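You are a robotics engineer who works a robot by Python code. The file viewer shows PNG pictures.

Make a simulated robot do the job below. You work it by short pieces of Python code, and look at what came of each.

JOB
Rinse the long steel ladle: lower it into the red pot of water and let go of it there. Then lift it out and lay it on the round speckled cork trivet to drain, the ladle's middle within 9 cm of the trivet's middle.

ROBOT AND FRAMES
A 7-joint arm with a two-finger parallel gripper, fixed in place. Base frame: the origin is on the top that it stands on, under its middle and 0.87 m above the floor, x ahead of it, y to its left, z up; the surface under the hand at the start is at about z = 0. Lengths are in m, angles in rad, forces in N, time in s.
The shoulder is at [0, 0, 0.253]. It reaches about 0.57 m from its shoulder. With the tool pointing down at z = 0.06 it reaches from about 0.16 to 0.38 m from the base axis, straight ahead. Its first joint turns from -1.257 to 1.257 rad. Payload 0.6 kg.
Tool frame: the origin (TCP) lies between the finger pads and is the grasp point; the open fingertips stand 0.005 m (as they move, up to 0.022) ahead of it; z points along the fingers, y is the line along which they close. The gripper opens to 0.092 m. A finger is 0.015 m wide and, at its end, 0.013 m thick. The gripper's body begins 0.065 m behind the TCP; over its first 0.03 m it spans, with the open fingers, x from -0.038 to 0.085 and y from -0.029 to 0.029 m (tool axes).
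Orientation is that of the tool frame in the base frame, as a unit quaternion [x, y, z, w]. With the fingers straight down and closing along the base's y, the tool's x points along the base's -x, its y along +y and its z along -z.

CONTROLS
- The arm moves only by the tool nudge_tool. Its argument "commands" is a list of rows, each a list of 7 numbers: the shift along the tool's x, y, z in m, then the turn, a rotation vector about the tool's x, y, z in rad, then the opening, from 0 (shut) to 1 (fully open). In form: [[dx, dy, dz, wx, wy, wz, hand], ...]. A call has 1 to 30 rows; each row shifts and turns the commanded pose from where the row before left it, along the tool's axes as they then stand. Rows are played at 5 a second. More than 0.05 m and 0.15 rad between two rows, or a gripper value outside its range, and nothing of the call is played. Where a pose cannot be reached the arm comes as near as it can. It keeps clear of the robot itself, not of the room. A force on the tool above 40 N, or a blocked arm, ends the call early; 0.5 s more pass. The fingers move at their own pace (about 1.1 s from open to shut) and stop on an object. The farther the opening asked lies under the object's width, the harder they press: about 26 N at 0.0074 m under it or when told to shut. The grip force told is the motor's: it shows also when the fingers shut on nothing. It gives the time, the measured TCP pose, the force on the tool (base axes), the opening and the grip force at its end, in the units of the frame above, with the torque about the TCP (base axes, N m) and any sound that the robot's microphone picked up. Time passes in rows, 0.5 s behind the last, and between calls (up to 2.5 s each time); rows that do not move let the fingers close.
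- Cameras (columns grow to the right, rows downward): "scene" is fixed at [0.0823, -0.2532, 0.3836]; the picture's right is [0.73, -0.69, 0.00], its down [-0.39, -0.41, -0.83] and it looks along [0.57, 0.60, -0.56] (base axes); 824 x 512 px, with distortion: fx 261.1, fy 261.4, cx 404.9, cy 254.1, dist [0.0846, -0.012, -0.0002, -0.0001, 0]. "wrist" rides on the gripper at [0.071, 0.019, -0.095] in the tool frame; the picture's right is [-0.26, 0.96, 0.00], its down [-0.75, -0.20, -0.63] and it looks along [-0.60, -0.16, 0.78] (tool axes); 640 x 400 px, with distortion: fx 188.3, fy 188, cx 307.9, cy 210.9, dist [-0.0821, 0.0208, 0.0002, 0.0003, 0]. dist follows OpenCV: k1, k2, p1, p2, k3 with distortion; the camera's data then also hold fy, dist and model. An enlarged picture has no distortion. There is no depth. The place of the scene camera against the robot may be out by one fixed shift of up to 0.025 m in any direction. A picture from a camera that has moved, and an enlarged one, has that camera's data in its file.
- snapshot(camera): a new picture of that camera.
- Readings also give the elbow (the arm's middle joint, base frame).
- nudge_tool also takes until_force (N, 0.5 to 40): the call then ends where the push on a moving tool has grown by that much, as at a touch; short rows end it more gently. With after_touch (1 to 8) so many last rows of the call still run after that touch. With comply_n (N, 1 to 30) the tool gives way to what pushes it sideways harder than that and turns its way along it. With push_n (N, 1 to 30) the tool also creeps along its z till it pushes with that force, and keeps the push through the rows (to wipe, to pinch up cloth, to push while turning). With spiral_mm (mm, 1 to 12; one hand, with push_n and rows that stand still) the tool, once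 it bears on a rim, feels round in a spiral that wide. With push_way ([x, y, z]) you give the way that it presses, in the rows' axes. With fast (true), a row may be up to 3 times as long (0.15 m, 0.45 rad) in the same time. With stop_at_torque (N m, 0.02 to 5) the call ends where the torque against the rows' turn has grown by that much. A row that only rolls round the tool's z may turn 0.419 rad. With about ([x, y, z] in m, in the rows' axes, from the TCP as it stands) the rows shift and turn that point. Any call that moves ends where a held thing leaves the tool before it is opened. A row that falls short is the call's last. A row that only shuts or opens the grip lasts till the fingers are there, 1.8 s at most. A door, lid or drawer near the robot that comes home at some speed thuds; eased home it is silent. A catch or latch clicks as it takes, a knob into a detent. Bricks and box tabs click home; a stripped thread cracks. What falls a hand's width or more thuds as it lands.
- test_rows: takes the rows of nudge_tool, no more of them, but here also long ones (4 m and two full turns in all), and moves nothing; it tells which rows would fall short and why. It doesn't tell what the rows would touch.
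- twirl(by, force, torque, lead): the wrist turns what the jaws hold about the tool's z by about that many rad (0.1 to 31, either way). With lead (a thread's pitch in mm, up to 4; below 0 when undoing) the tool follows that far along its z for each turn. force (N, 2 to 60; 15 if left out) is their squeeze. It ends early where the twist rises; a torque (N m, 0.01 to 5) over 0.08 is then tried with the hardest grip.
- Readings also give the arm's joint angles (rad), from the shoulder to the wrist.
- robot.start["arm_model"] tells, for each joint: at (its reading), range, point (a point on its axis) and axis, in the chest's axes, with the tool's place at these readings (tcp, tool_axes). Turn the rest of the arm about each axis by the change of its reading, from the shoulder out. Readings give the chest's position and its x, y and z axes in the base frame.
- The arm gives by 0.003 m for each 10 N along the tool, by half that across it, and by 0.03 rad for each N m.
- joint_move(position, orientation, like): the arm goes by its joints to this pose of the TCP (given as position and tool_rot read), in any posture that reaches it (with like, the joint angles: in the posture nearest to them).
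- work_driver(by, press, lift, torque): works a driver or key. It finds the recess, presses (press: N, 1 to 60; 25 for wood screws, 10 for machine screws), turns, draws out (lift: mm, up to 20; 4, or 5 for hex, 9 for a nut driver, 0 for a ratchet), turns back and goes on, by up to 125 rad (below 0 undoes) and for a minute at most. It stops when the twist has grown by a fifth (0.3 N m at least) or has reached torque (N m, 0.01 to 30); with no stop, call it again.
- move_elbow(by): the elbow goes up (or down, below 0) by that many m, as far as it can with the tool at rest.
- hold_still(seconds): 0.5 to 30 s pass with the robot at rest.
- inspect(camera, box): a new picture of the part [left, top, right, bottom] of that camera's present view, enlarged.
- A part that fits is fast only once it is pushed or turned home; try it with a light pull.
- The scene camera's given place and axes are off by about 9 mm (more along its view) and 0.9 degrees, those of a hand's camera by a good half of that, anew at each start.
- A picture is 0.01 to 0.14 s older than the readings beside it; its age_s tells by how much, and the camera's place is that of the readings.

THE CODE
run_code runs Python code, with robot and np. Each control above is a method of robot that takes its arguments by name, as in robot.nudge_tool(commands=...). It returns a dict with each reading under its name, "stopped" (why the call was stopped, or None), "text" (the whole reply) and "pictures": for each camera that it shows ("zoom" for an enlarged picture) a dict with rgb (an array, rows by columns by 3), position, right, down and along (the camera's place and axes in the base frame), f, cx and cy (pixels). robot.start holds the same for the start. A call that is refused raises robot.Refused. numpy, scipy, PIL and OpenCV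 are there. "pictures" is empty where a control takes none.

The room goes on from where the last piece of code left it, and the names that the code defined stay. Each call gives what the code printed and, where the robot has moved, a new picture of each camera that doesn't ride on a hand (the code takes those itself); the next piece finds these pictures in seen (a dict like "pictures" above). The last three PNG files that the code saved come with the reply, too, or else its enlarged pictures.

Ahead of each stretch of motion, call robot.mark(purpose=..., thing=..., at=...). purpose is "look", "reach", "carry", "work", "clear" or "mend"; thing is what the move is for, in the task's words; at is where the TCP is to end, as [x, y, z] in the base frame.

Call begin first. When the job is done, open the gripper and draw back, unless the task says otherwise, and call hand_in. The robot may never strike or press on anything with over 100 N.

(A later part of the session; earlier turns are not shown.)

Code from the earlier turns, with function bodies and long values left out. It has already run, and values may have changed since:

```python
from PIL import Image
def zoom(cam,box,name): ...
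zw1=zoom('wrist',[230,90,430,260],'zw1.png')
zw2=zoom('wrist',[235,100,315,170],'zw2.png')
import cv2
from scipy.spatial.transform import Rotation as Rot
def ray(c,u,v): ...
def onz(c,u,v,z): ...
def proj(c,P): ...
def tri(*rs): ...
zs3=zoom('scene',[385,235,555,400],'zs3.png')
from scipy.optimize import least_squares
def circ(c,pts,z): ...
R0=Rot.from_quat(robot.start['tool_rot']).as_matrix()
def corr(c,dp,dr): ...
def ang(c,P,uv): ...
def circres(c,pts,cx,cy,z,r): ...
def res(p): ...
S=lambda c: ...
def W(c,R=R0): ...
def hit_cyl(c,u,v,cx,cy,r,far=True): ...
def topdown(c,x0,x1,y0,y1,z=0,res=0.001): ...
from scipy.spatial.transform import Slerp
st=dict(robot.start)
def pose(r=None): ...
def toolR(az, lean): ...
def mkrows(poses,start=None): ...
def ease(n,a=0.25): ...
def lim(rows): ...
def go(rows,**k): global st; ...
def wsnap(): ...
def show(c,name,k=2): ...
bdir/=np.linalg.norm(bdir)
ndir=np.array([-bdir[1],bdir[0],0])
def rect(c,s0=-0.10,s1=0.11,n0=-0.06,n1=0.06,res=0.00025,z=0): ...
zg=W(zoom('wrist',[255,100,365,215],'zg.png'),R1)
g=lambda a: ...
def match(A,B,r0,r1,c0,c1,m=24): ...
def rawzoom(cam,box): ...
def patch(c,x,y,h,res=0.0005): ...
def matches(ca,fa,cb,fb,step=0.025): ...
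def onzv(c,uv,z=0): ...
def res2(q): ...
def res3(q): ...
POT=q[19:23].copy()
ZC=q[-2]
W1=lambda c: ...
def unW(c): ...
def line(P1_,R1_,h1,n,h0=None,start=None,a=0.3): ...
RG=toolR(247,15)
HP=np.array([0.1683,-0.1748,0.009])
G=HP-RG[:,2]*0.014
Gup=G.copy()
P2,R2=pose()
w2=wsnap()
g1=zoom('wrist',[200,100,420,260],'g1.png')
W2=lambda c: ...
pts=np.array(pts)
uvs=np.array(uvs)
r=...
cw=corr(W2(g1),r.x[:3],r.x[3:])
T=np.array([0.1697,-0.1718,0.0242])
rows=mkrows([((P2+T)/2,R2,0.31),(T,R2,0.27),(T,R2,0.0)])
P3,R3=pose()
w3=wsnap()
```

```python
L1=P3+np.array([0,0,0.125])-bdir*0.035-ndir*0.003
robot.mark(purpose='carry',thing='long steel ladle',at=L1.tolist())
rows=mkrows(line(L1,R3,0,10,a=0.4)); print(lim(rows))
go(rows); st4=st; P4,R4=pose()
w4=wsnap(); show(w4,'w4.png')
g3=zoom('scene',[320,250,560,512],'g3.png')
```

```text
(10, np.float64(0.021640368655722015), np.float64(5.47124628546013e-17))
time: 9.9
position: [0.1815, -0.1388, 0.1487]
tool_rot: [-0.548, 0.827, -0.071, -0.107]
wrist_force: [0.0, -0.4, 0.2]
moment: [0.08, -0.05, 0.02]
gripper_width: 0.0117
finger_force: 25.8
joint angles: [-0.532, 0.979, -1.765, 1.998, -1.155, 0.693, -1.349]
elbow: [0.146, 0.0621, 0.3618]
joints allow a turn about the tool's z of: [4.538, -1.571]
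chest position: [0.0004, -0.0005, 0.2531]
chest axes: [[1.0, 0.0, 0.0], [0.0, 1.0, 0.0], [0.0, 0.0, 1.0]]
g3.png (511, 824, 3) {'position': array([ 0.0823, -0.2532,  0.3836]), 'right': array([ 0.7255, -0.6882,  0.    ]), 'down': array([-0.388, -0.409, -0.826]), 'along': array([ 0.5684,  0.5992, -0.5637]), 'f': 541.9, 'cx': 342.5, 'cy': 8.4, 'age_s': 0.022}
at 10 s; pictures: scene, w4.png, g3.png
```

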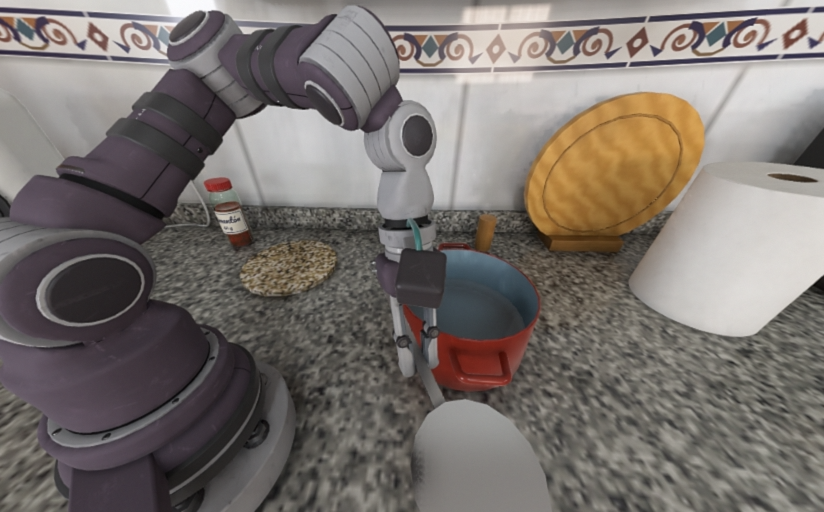

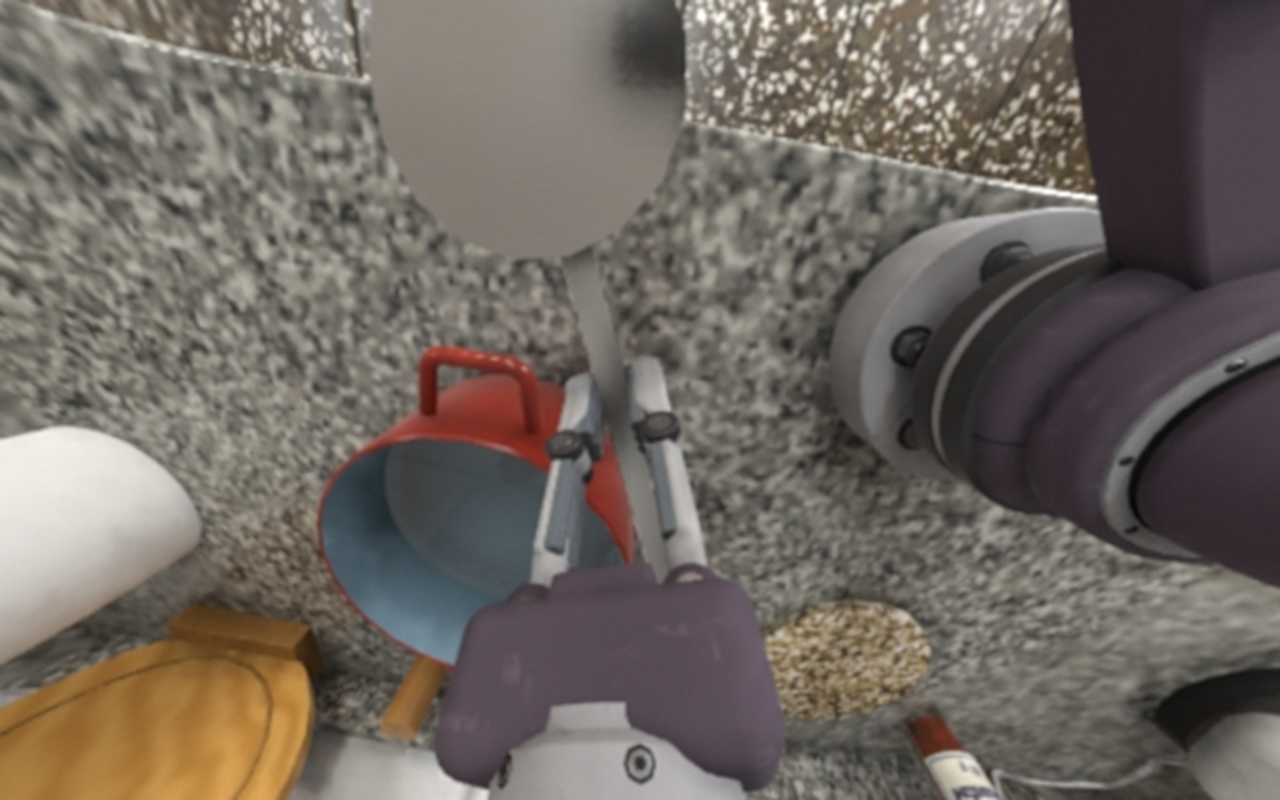

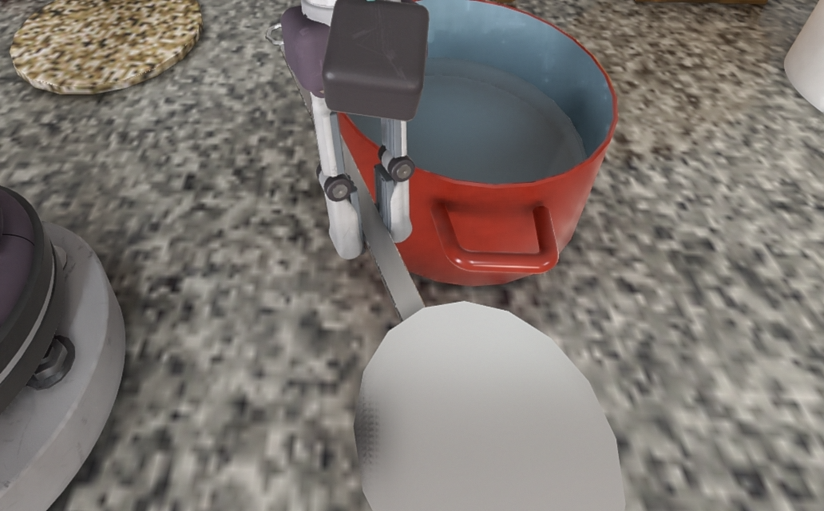

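```python
def ladR(az,tilt): # ladle frame: x toward bowl, z up; tilt>0 = bowl down
    a=np.radians(az);t=np.radians(tilt); b=np.array([np.cos(a),np.sin(a),0]);Z=np.array([0,0,1.])
    x=b*np.cos(t)-Z*np.sin(t); z=Z*np.cos(t)+b*np.sin(t); return np.stack([x,np.cross(z,x),z],1)
LO=np.array([0.1322,-0.2628,-0.002]); LR=ladR(247,0)
tLO=R3.T@(LO-P3); tLO[1]=0; tLR=toolR(247,15).T@LR; print(tLO,tLR)
def lad(P,R): return P+R@tLO,R@tLR
def toolfor(o,Rl): R=Rl@tLR.T; return o-R@tLO,R
th=np.linspace(0,2*np.pi,32,endpoint=False)
bowl=np.vstack([np.c_[0.043*np.cos(th),0.043*np.sin(th),np.full(32,z)] for z in (0,0.014,0.028)])
hand=np.c_[np.linspace(-0.27,-0.04,60),np.zeros(60),np.full(60,0.008)]
def potclear(X):
    r=np.linalg.norm(X[:,:2]-POT[:2],axis=1); dr=np.maximum(np.abs(r-(POT[3]-0.002))-0.002,0); dz=np.maximum(X[:,2]-POT[2],0)
    return np.hypot(dr,dz).min()
def check(poses):
    for P,R,h in poses:
        o,Rl=lad(P,R); B=o+bowl@Rl.T; H=o+hand@Rl.T
        print(P,'bowl',round(potclear(B),3),'low',round(B[:,2].min(),3),'handle',round(potclear(H),3))
o4,Rl4=lad(P4,R4); print(o4)
im=g3['rgb'].copy()
for u in proj(S(g3),o4+np.vstack([bowl[64:],hand+[0,0,0.004]])@Rl4.T): cv2.circle(im,tuple(int(v) for v in u),2,(0,255,0),-1)
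Image.fromarray(im).save('ov.png')
AZP=275; bP=ladR(AZP,0)[:,0]
o5=np.r_[POT[:2],0.115]+bP*0.02
poses=[]
for s in ease(13,0.3):
    o=o4+(o5-o4)*s+np.array([0,0,0.032])*np.sin(np.pi*s)**0.9
    poses.append((*toolfor(o,ladR(247+(AZP-247)*s,26*s**1.5)),0))
check(poses); rows=mkrows(poses); print(lim(rows)); print(robot.test_rows(commands=rows)['text'])
```

```text
[0.0885 0.     0.0523] [[ 0.9659 -0.      0.2588]
 [-0.     -1.      0.    ]
 [ 0.2588  0.     -0.9659]]
[ 0.1429 -0.2299  0.1206]
[ 0.1837 -0.1368  0.1502] bowl 0.091 low 0.122 handle 0.032
[ 0.1899 -0.1313  0.1553] bowl 0.082 low 0.127 handle 0.035
[ 0.2001 -0.1222  0.1632] bowl 0.07 low 0.133 handle 0.041
[ 0.2143 -0.11    0.1735] bowl 0.055 low 0.139 handle 0.049
[ 0.23   -0.0971  0.1832] bowl 0.046 low 0.143 handle 0.055
[ 0.2457 -0.0849  0.1904] bowl 0.044 low 0.144 handle 0.056
[ 0.2615 -0.0735  0.1947] bowl 0.039 low 0.141 handle 0.058
[ 0.2775 -0.0629  0.196 ] bowl 0.029 low 0.135 handle 0.063
[ 0.2937 -0.0532  0.1945] bowl 0.017 low 0.125 handle 0.073
[ 0.3086 -0.0453  0.191 ] bowl 0.015 low 0.114 handle 0.074
[ 0.3195 -0.04    0.1873] bowl 0.024 low 0.105 handle 0.07
[ 0.3261 -0.0371  0.1846] bowl 0.028 low 0.099 handle 0.067
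[ 0.3283 -0.0361  0.1833] bowl 0.028 low 0.096 handle 0.065
(13, np.float64(0.022545797231551007), np.float64(0.08309013888073968))
every row is in reach
at 10 s; pictures: scene, ov.png
```

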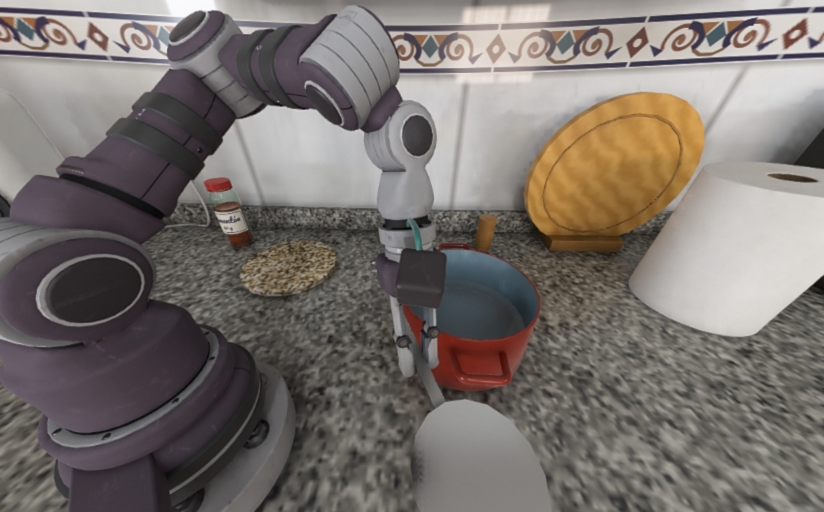

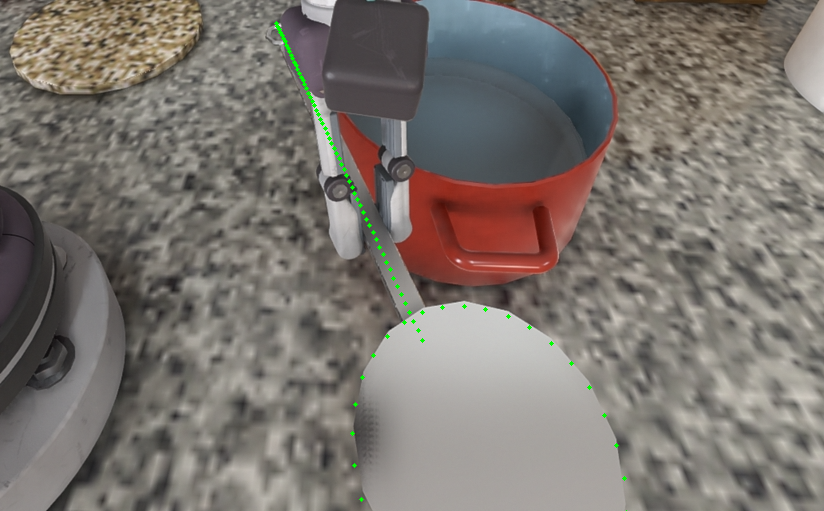

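```python
o5=np.r_[POT[:2],0.122]+bP*0.02
poses=[]
for s in ease(13,0.3):
    o=o4+(o5-o4)*s+np.array([0,0,0.03])*abs(np.sin(np.pi*s))**0.9
    poses.append((*toolfor(o,ladR(247+(AZP-247)*s,27*s**1.5)),0))
rows=mkrows(poses)
robot.mark(purpose='carry',thing='long steel ladle',at=poses[-1][0].tolist())
go(rows); st5=st; P5,R5=pose()
w5=wsnap(); show(w5,'w5.png')
g4=zoom('scene',[385,200,555,370],'g4.png')
def overlay(c,P,R,name):
    im=c['rgb'].copy(); o,Rl=lad(P,R)
    for u in proj(c,o+np.vstack([bowl[64:],hand+[0,0,0.004]])@Rl.T): cv2.circle(im,tuple(int(v) for v in u),1,(0,255,0),-1)
    for u in proj(c,np.c_[POT[0]+POT[3]*np.cos(th),POT[1]+POT[3]*np.sin(th),np.full(32,POT[2])]): cv2.circle(im,tuple(int(v) for v in u),2,(255,255,0),-1)
    Image.fromarray(im).save(name)
overlay(S(g4),P5,R5,'ov.png')
```

```text
time: 13.0
position: [0.3273, -0.0392, 0.1916]
tool_rot: [0.733, -0.672, -0.077, -0.069]
wrist_force: [0.1, 0.3, -0.8]
moment: [0.05, 0.0, 0.02]
gripper_width: 0.0117
finger_force: 25.5
joint angles: [0.422, 0.939, 0.288, 0.689, -0.852, 1.62, -1.047]
elbow: [0.1544, -0.0633, 0.3486]
joints allow a turn about the tool's z of: [5.934, -2.269]
chest position: [0.0004, -0.0005, 0.2531]
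chest axes: [[1.0, 0.0, 0.0], [0.0, 1.0, 0.0], [0.0, 0.0, 1.0]]
g4.png (511, 824, 3) {'position': array([ 0.0823, -0.2532,  0.3836]), 'right': array([ 0.7255, -0.6882,  0.    ]), 'down': array([-0.388 , -0.409 , -0.8259]), 'along': array([ 0.5684,  0.5992, -0.5637]), 'f': 795.3, 'cx': 219.3, 'cy': 163.7, 'age_s': 0.02}
at 13 s; pictures: scene, w5.png, g4.png, ov.png
```

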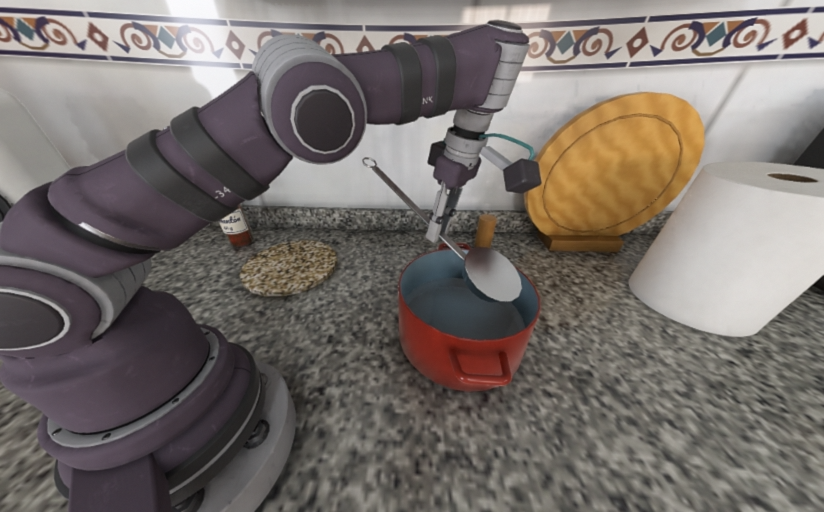

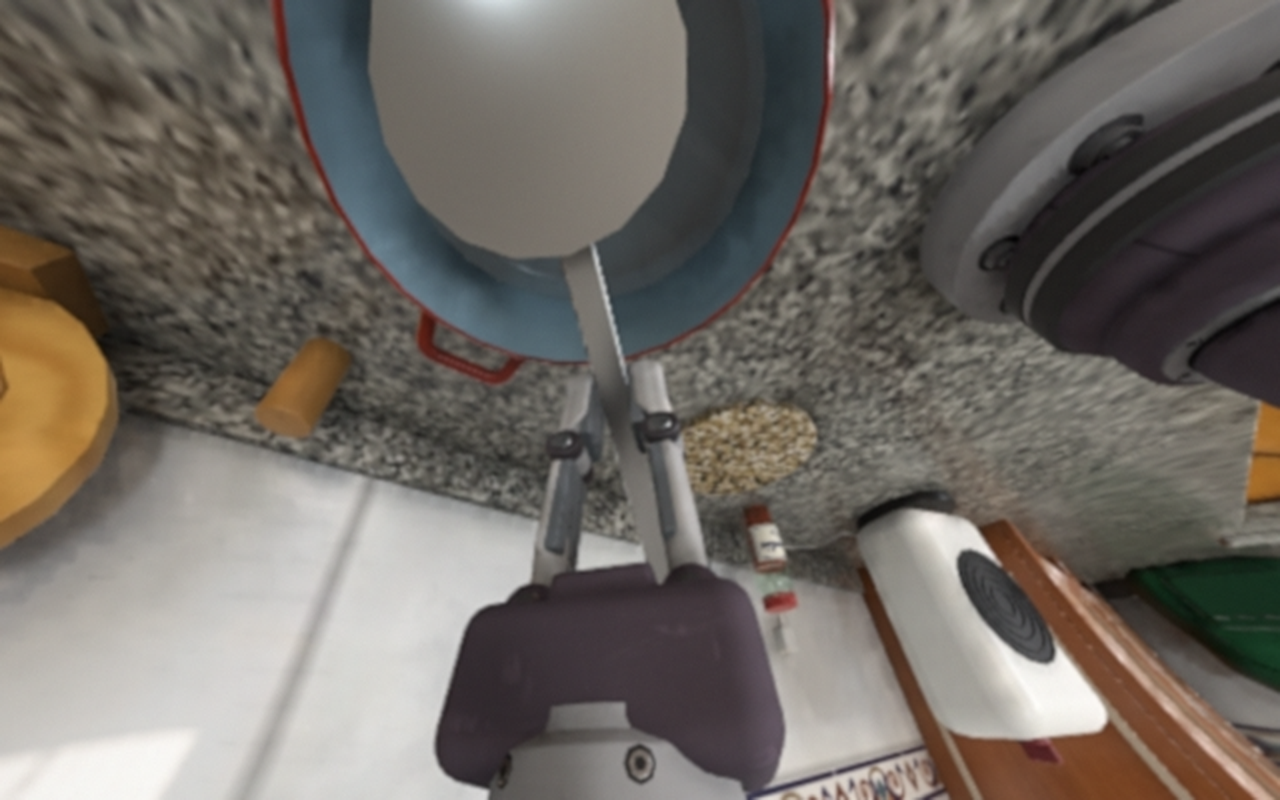

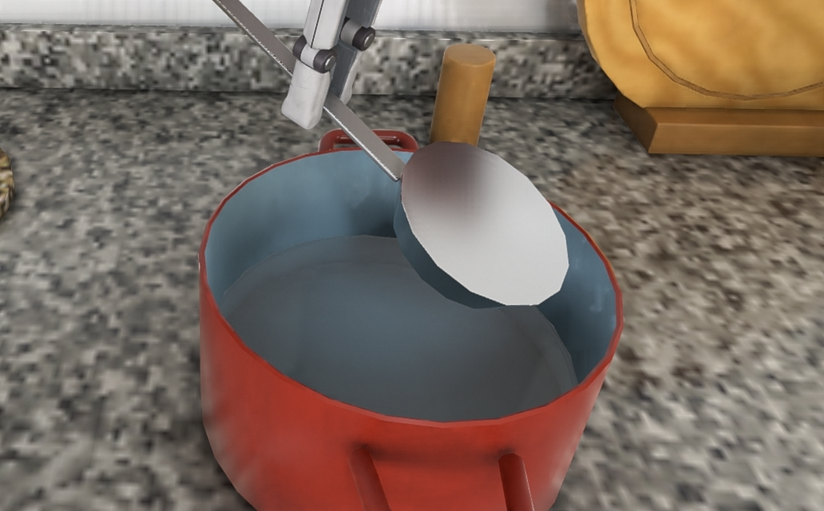

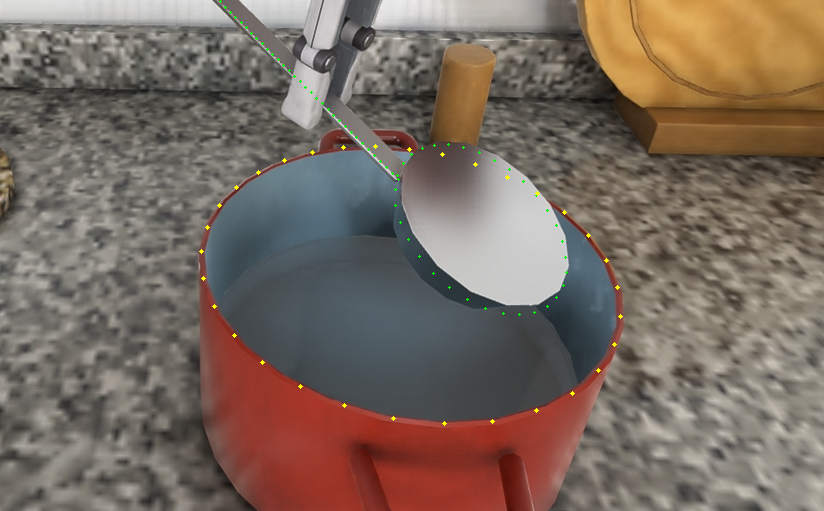

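```python
g5=zoom('scene',[425,215,530,310],'g5.png')
g6=zoom('scene',[350,120,550,260],'g6.png')
g7=zoom('wrist',[135,0,420,200],'g7.png')
overlay(W(g7,R5),P5,R5,'g7.png')
```

```text
g5.png (511, 824, 3) {'position': array([ 0.0823, -0.2532,  0.3836]), 'right': array([ 0.7255, -0.6882,  0.    ]), 'down': array([-0.388 , -0.409 , -0.8259]), 'along': array([ 0.5684,  0.5992, -0.5637]), 'f': 1410.8, 'cx': 25.8, 'cy': 210.4, 'age_s': 0.02}
g6.png (511, 824, 3) {'position': array([ 0.0823, -0.2532,  0.3836]), 'right': array([ 0.7255, -0.6882,  0.    ]), 'down': array([-0.388 , -0.409 , -0.8259]), 'along': array([ 0.5684,  0.5992, -0.5637]), 'f': 975.3, 'cx': 249.3, 'cy': 489.0, 'age_s': 0.02}
g7.png (397, 640, 3) {'position': array([ 0.3172, -0.1289,  0.2687]), 'right': array([-0.9836,  0.1713,  0.0566]), 'down': array([0.153 , 0.625 , 0.7655]), 'along': array([ 0.0957,  0.7616, -0.6409]), 'f': 341.3, 'cx': 379.3, 'cy': 416.5, 'age_s': 0.024}
at 13 s; pictures: g5.png, g6.png, g7.png
```

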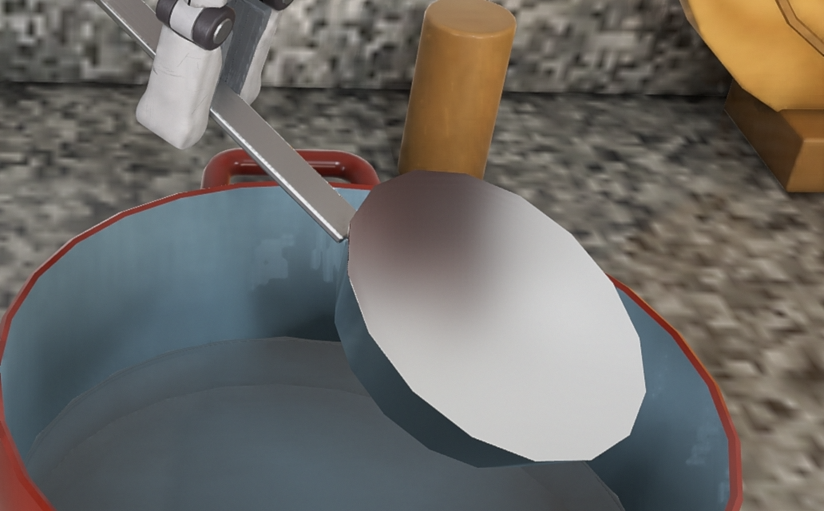

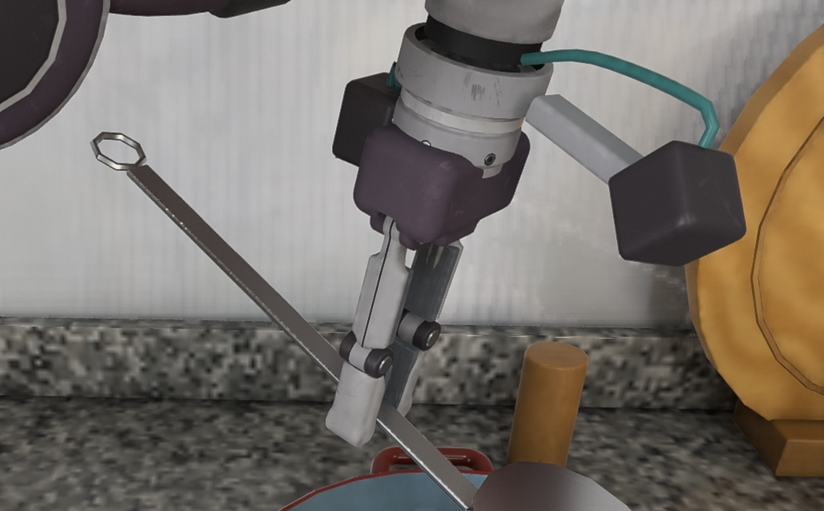

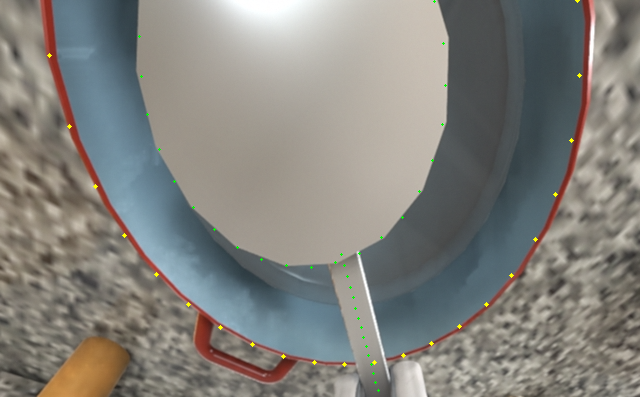

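```python
rs=[(349,262),(352,225),(372,190),(418,172),(475,174),(527,198),(575,236),(615,284),(640,337),(645,392),(629,437),(592,460),(535,461),(470,436),(412,391),(369,331)]
rw=[(137,70),(150,140),(186,203),(236,247),(290,266),(340,262),(386,236),(424,189),(446,122),(449,40)]
o,Rl=lad(P5,R5)
def rr(e,c,pts,o,Rl):
    Rm=Rl@Rot.from_rotvec([e[3],e[4],0]).as_matrix(); cen=o+Rl@e[:3]; n=Rm[:,2]; out=[]
    for uv in pts:
        a,d=ray(c,*uv); X=a+d*((cen-a)@n)/(d@n); out.append(np.linalg.norm(X-cen)-e[5])
    return np.array(out)
r=least_squares(lambda e:np.r_[rr(e,S(g5),rs,o,Rl),rr(e,W(g7,R5),rw,o,Rl)],[0,0,0.028,0,0,0.043]); print(r.x,np.std(r.fun))
def inplane(c,uv,o,Rl,y=0):
    a,d=ray(c,*uv); n=Rl[:,1]; X=a+d*((o+n*y-a)@n)/(d@n); return Rl.T@(X-o)
print('ring',inplane(S(g6),(118,151),o,Rl),'hend',inplane(S(g6),(136,168),o,Rl),'neck near edge',inplane(S(g5),(340,240),o,Rl,-0.006),'at finger',inplane(S(g5),(214,114),o,Rl,-0.006))
print('tip',inplane(S(g5),(198,142),o,Rl,-0.008))
im=g5['rgb'].copy()
for rad,z,col in [(0.039,0.018,(0,255,0)),(0.03,0.007,(255,255,0)),(0.016,0.0,(255,0,0))]:
    for u in proj(S(g5),o+np.c_[rad*np.cos(th),rad*np.sin(th),np.full(32,z)]@Rl.T): cv2.circle(im,tuple(int(v) for v in u),1,col,-1)
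Image.fromarray(im).save('ov.png')
print('water',hit_cyl(S(g5),290,338,*POT[:2],POT[3]-.003),'floor',hit_cyl(S(g5),290,386,*POT[:2],POT[3]-.003))
for z in (0.002,0.006,0.012,0.02): print(z,circ(S(zs3),[(222,225),(262,181),(310,165),(360,162),(420,172),(480,196),(530,232),(560,275)],z))
```

```text
[-0.0009 -0.001   0.033  -0.0008  0.0031  0.0421] 0.0004537380936476065
ring [-0.2518 -0.      0.0151] hend [-0.2398 -0.      0.0155] neck near edge [-0.0396 -0.006   0.0161] at finger [-0.0864 -0.006   0.0162]
tip [-0.0849 -0.008   0.0068]
water [ 0.4027 -0.0265  0.042 ] floor [ 0.4044 -0.0283  0.0193]
0.002 (array([ 0.3485, -0.0854,  0.1013]), np.float64(0.0014144961440295273))
0.006 (array([ 0.3453, -0.0871,  0.1002]), np.float64(0.0013989118053366982))
0.012 (array([ 0.3406, -0.0898,  0.0985]), np.float64(0.0013755352972974087))
0.02 (array([ 0.3343, -0.0934,  0.0963]), np.float64(0.0013443666199117277))
at 13 s; pictures: ov.png
```

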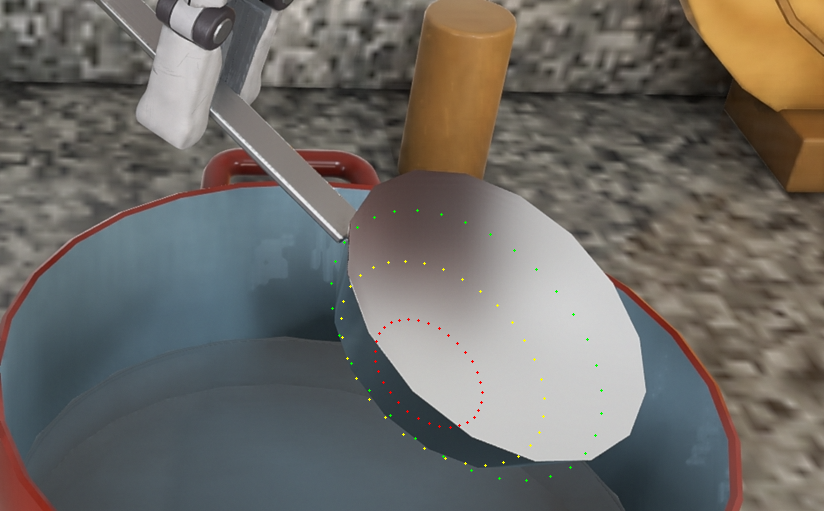

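```python
o6=np.r_[POT[:2],0.047]+bP*0.03
P6,R6=toolfor(o6,ladR(AZP,31))
robot.mark(purpose='carry',thing='long steel ladle',at=(P6-[0,0,0.025]).tolist())
ps=line(P6,R6,0,8); rows=mkrows(ps); print(lim(rows)); go(rows)
P,R=pose()
rows=mkrows([(P-[0,0,0.0022*(i+1)],R,0) for i in range(18)])
go(rows,until_force=1.8); st6=st; P6,R6=pose(); print(lad(P6,R6)[0])
w6=wsnap(); show(w6,'w6.png')
g8=zoom('scene',[350,200,550,370],'g8.png'); overlay(S(g8),P6,R6,'ov.png')
```

```text
(8, np.float64(0.012552931266277911), np.float64(0.012724063131473472))
time: 14.9
position: [0.3292, -0.0496, 0.1224]
tool_rot: [0.73, -0.67, -0.101, -0.094]
wrist_force: [0.4, -1.1, 0.1]
moment: [0.05, 0.01, -0.03]
gripper_width: 0.0117
finger_force: 25.6
joint angles: [0.415, 1.087, 0.01, 0.757, -1.04, 1.299, -1.059]
elbow: [0.1623, -0.0711, 0.3228]
joints allow a turn about the tool's z of: [6.109, -2.269]
chest position: [0.0004, -0.0005, 0.2531]
chest axes: [[1.0, 0.0, 0.0], [0.0, 1.0, 0.0], [0.0, 0.0, 1.0]]
time: 18.6
position: [0.3304, -0.0492, 0.0938]
tool_rot: [0.73, -0.669, -0.1, -0.094]
wrist_force: [-0.2, 0.4, -0.3]
moment: [0.03, 0.0, -0.01]
gripper_width: 0.0117
finger_force: 25.0
joint angles: [0.365, 1.152, -0.126, 0.77, -1.063, 1.161, -1.082]
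elbow: [0.1691, -0.0683, 0.3083]
joints allow a turn about the tool's z of: [6.109, -2.269]
chest position: [0.0004, -0.0005, 0.2531]
chest axes: [[1.0, 0.0, 0.0], [0.0, 1.0, 0.0], [0.0, 0.0, 1.0]]
stopped in row 16: the force on the tool changed by as much as was asked; the commanded pose now lies on the row's line, as far along as the tool got
[ 0.3368 -0.1199  0.0193]
g8.png (511, 824, 3) {'position': array([ 0.0823, -0.2532,  0.3836]), 'right': array([ 0.7255, -0.6882,  0.    ]), 'down': array([-0.388 , -0.409 , -0.8259]), 'along': array([ 0.5684,  0.5992, -0.5637]), 'f': 796.7, 'cx': 279.2, 'cy': 163.8, 'age_s': 0.027}
at 19 s; pictures: scene, w6.png, g8.png, ov.png
```

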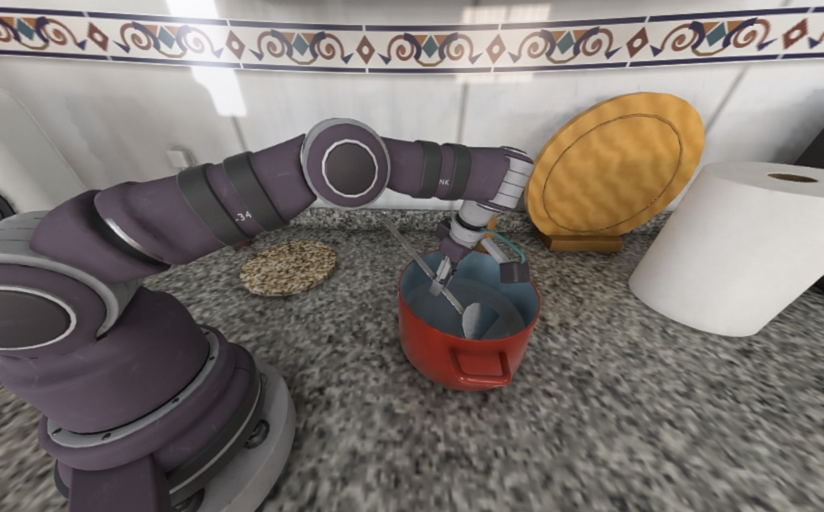

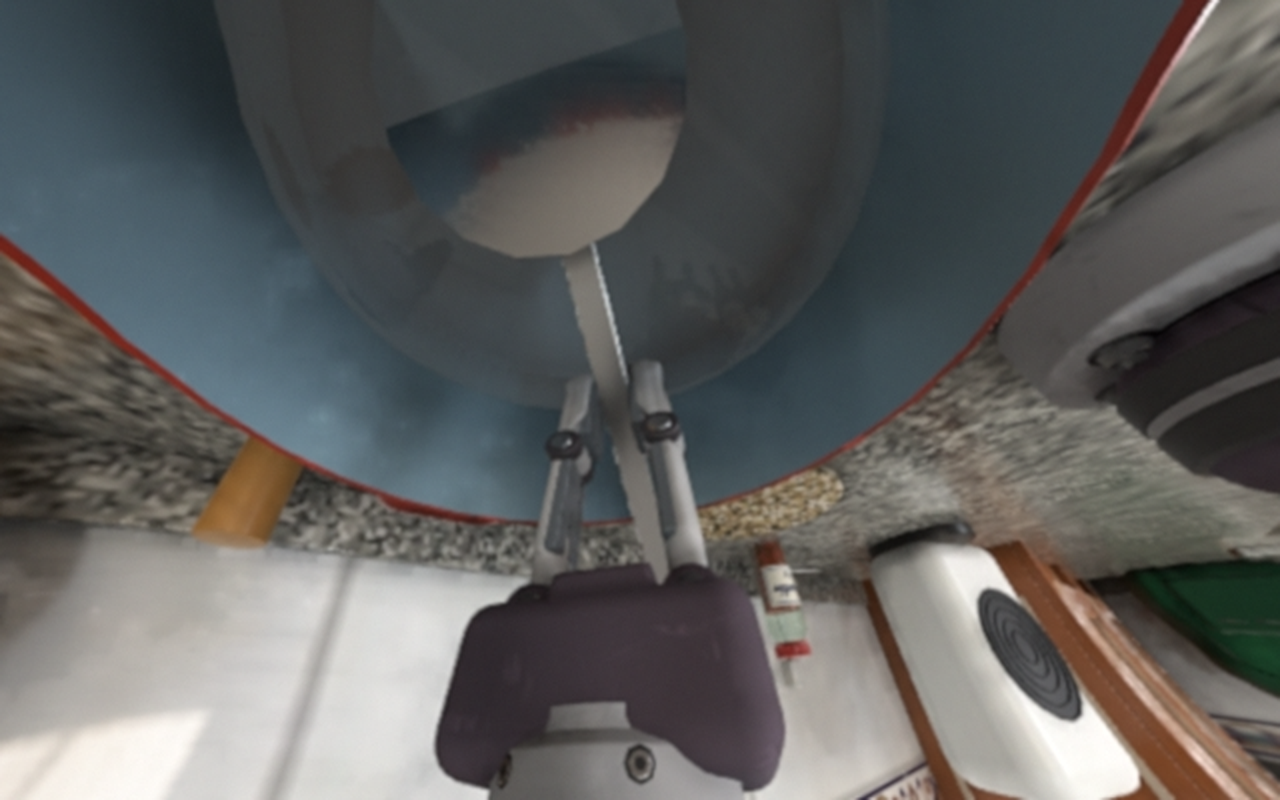

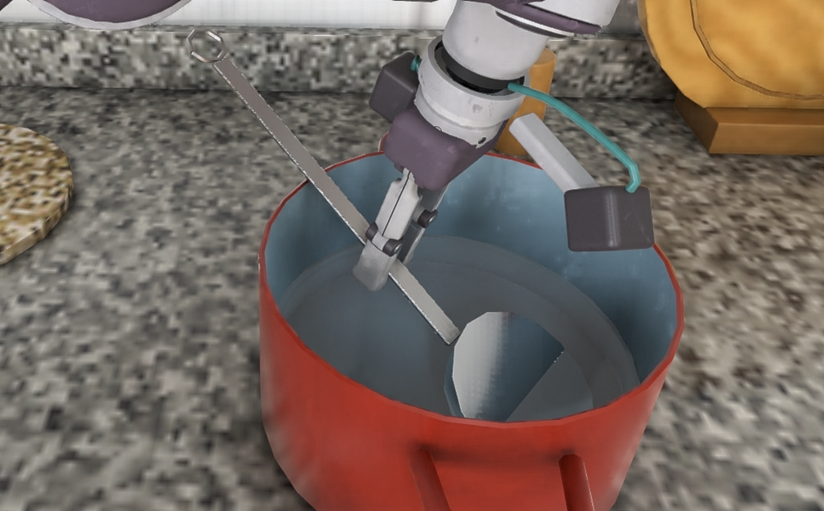

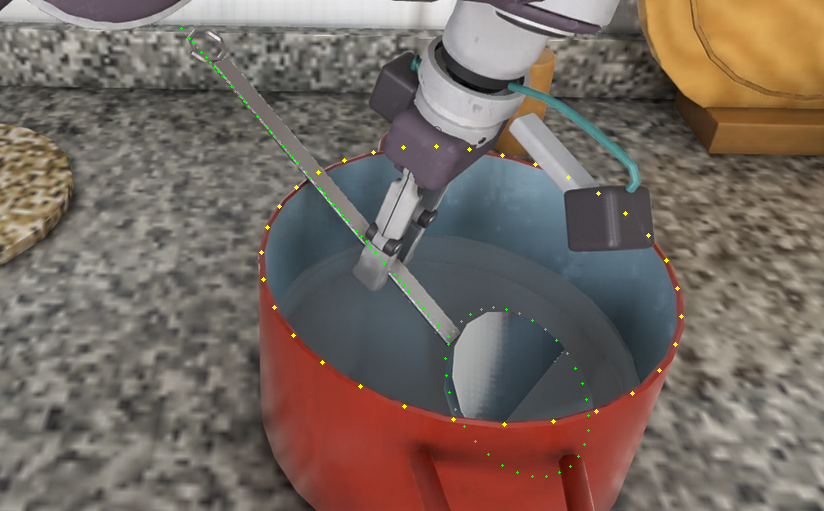

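```python
robot.mark(purpose='clear',thing='long steel ladle',at=P6.tolist())
go([[0,0,0,0,0,0,0.62]])
st=robot.hold_still(seconds=2.5); print(st['text']); st7=st; P7,R7=pose()
w7=wsnap(); show(w7,'w7.png')
g9=zoom('scene',[350,200,550,370],'g9.png'); overlay(S(g9),P6,R6,'g9.png')
g10=zoom('wrist',[180,40,400,295],'g10.png')
```

```text
time: 19.8
position: [0.3318, -0.0504, 0.0924]
tool_rot: [0.73, -0.67, -0.101, -0.093]
wrist_force: [-0.4, -0.5, 0.1]
mean force: [-0.1, 0.01, -0.01]
moment: [0.0, -0.03, 0.01]
gripper_width: 0.0566
finger_force: 0.0
joint angles: [0.37, 1.159, -0.108, 0.756, -1.052, 1.176, -1.086]
elbow: [0.1693, -0.0675, 0.3048]
joints allow a turn about the tool's z of: [6.109, -2.269]
chest position: [0.0004, -0.0005, 0.2531]
chest axes: [[1.0, 0.0, 0.0], [0.0, 1.0, 0.0], [0.0, 0.0, 1.0]]
time: 22.3
position: [0.3317, -0.0504, 0.0925]
tool_rot: [0.73, -0.67, -0.101, -0.093]
wrist_force: [-0.2, 0.0, 0.2]
mean force: [-0.03, -0.02, 0.11]
moment: [0.03, 0.01, -0.01]
gripper_width: 0.0566
finger_force: 0.1
joint angles: [0.37, 1.159, -0.108, 0.756, -1.052, 1.176, -1.086]
elbow: [0.1693, -0.0675, 0.3048]
chest position: [0.0004, -0.0005, 0.2531]
chest axes: [[1.0, 0.0, 0.0], [0.0, 1.0, 0.0], [0.0, 0.0, 1.0]]
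g9.png (511, 824, 3) {'position': array([ 0.0823, -0.2532,  0.3836]), 'right': array([ 0.7255, -0.6882,  0.    ]), 'down': array([-0.388, -0.409, -0.826]), 'along': array([ 0.5684,  0.5992, -0.5637]), 'f': 796.7, 'cx': 279.2, 'cy': 163.8, 'age_s': 0.045}
g10.png (397, 640, 3) {'position': array([ 0.3204, -0.1468,  0.1624]), 'right': array([-0.9834,  0.1674,  0.0711]), 'down': array([0.1554, 0.5703, 0.8067]), 'along': array([ 0.0944,  0.8043, -0.5867]), 'f': 272.6, 'cx': 348.8, 'cy': 268.6, 'age_s': 0.049}
at 22 s; pictures: scene, w7.png, g9.png, g10.png
```

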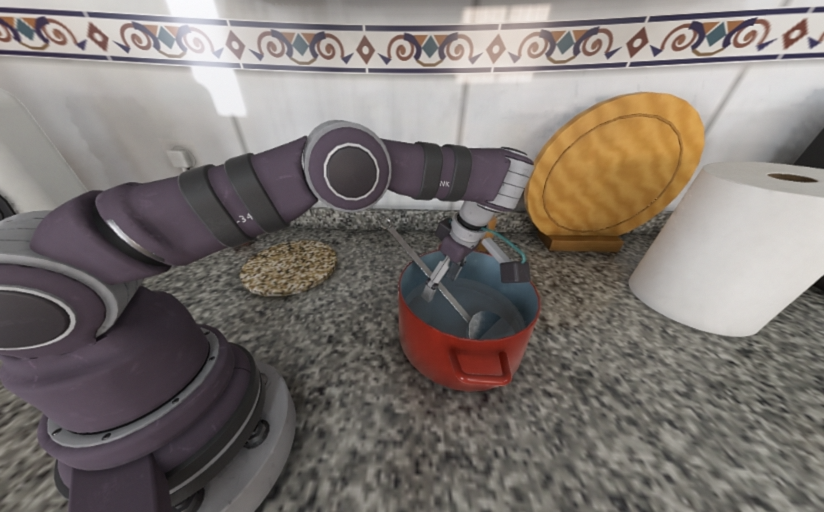

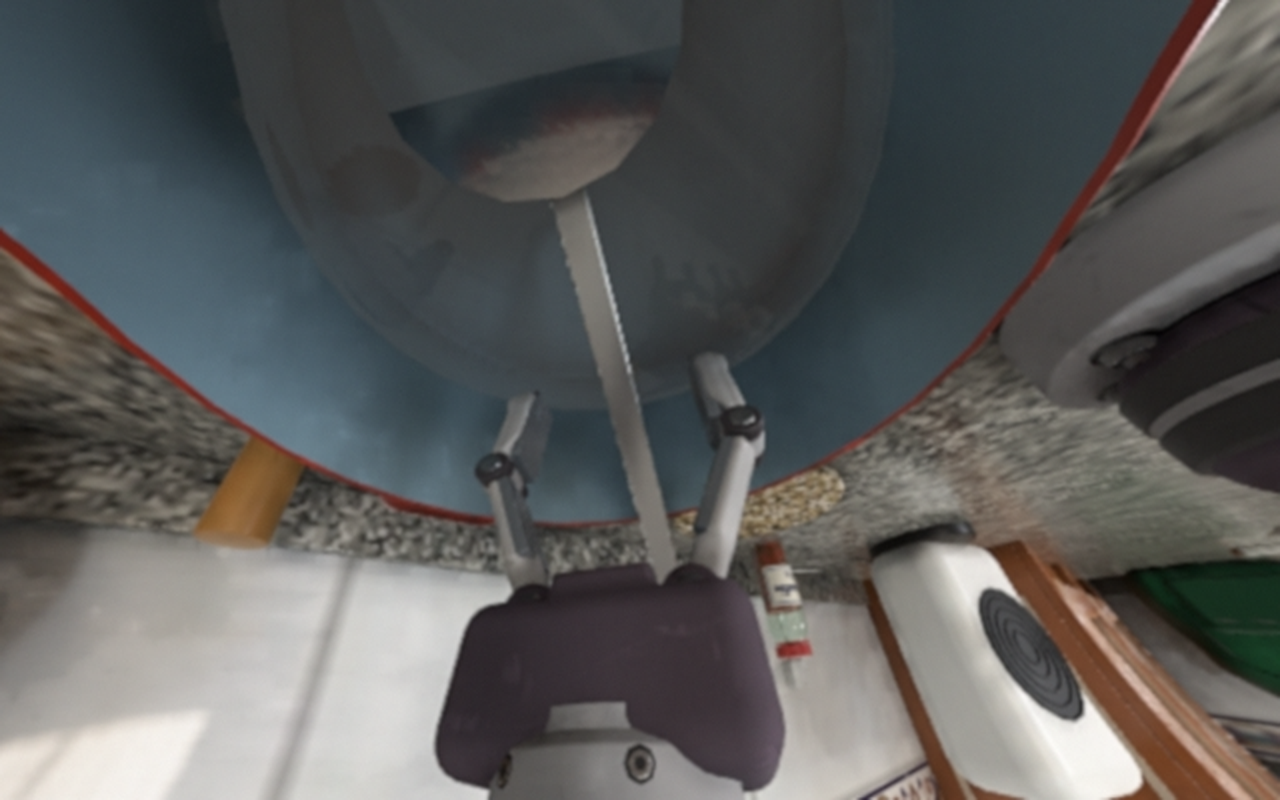

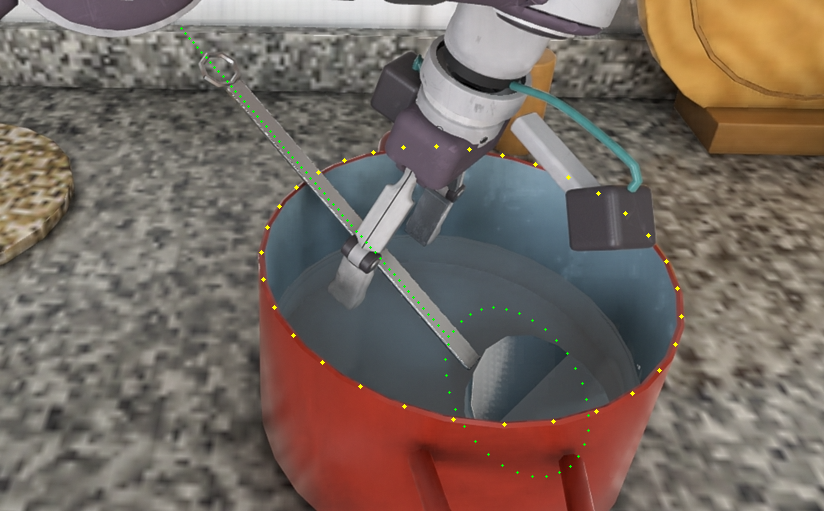

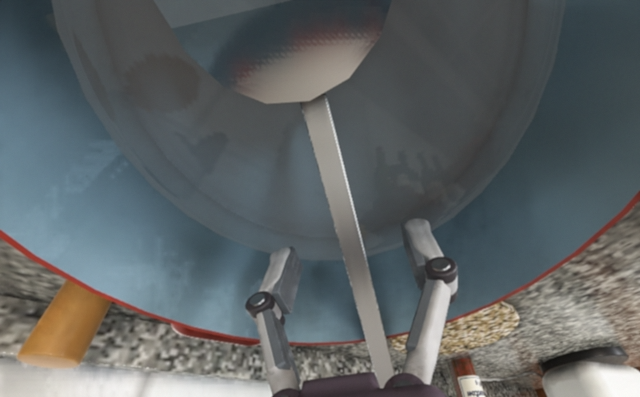

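```python
o,Rl=lad(P6,R6)
print('before ring',inplane(S(g8),(206,45),o,Rl),'neck',inplane(S(g8),(449,344),o,Rl,-0.006))
print('after ring',inplane(S(g9),(219,69),o,Rl),'neck',inplane(S(g9),(470,369),o,Rl,-0.006))
def onplane(c,uv,o,Rl,z):
    a,d=ray(c,*uv); n=Rl[:,2]; X=a+d*((o+n*z-a)@n)/(d@n); return Rl.T@(X-o)
cw=W(g10,R7)
for uv in [(315,100),(350,250),(375,360)]: print(onplane(cw,uv,o,Rl,0.013))
o5_,Rl5=lad(P5,R5)
for uv in [(344,257),(375,390)]: print('held',onplane(W(g7,R5),uv,o5_,Rl5,0.014))
print(Rl.T@(P7-P6))
```

```text
before ring [-0.2503 -0.      0.0191] neck [-0.0378 -0.006   0.0159]
after ring [-0.2357 -0.      0.0139] neck [-0.0214 -0.006   0.0155]
[-0.0216 -0.0036  0.013 ]
[-0.092  -0.0015  0.013 ]
[-0.1681  0.0012  0.013 ]
held [-0.0411 -0.0009  0.014 ]
held [-0.0933  0.0008  0.014 ]
[ 0.0018  0.0012 -0.0005]
at 22 s; pictures: none, as the robot has not moved
```

```python
T=P6+Rl@np.array([0.014,-0.0015,-0.003])
robot.mark(purpose='reach',thing='long steel ladle',at=T.tolist())
rows=mkrows(line(T,R7,0.33,4,h0=0.62)+[(T,R7,0.3),(T,R7,0)]); go(rows); st8=st; P8,R8=pose()
w8=wsnap(); show(w8,'w8.png')
g11=zoom('scene',[350,200,550,370],'g11.png'); overlay(S(g11),P8,R8,'g11.png')
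```

```text
time: 24.4
position: [0.3275, -0.0606, 0.0843]
tool_rot: [0.73, -0.67, -0.101, -0.095]
wrist_force: [0.5, -0.9, -0.3]
mean force: [0.22, -0.18, -0.02]
moment: [0.01, -0.02, -0.02]
gripper_width: 0.0116
finger_force: 25.4
joint angles: [0.386, 1.18, -0.148, 0.761, -1.068, 1.14, -1.112]
elbow: [0.1683, -0.0706, 0.3039]
joints allow a turn about the tool's z of: [6.109, -2.269]
chest position: [0.0004, -0.0005, 0.2531]
chest axes: [[1.0, 0.0, 0.0], [0.0, 1.0, 0.0], [0.0, 0.0, 1.0]]
g11.png (511, 824, 3) {'position': array([ 0.0823, -0.2532,  0.3836]), 'right': array([ 0.7255, -0.6882,  0.    ]), 'down': array([-0.388, -0.409, -0.826]), 'along': array([ 0.5684,  0.5992, -0.5637]), 'f': 796.7, 'cx': 279.2, 'cy': 163.8, 'age_s': 0.043}
at 25 s; pictures: scene, w8.png, g11.png
```

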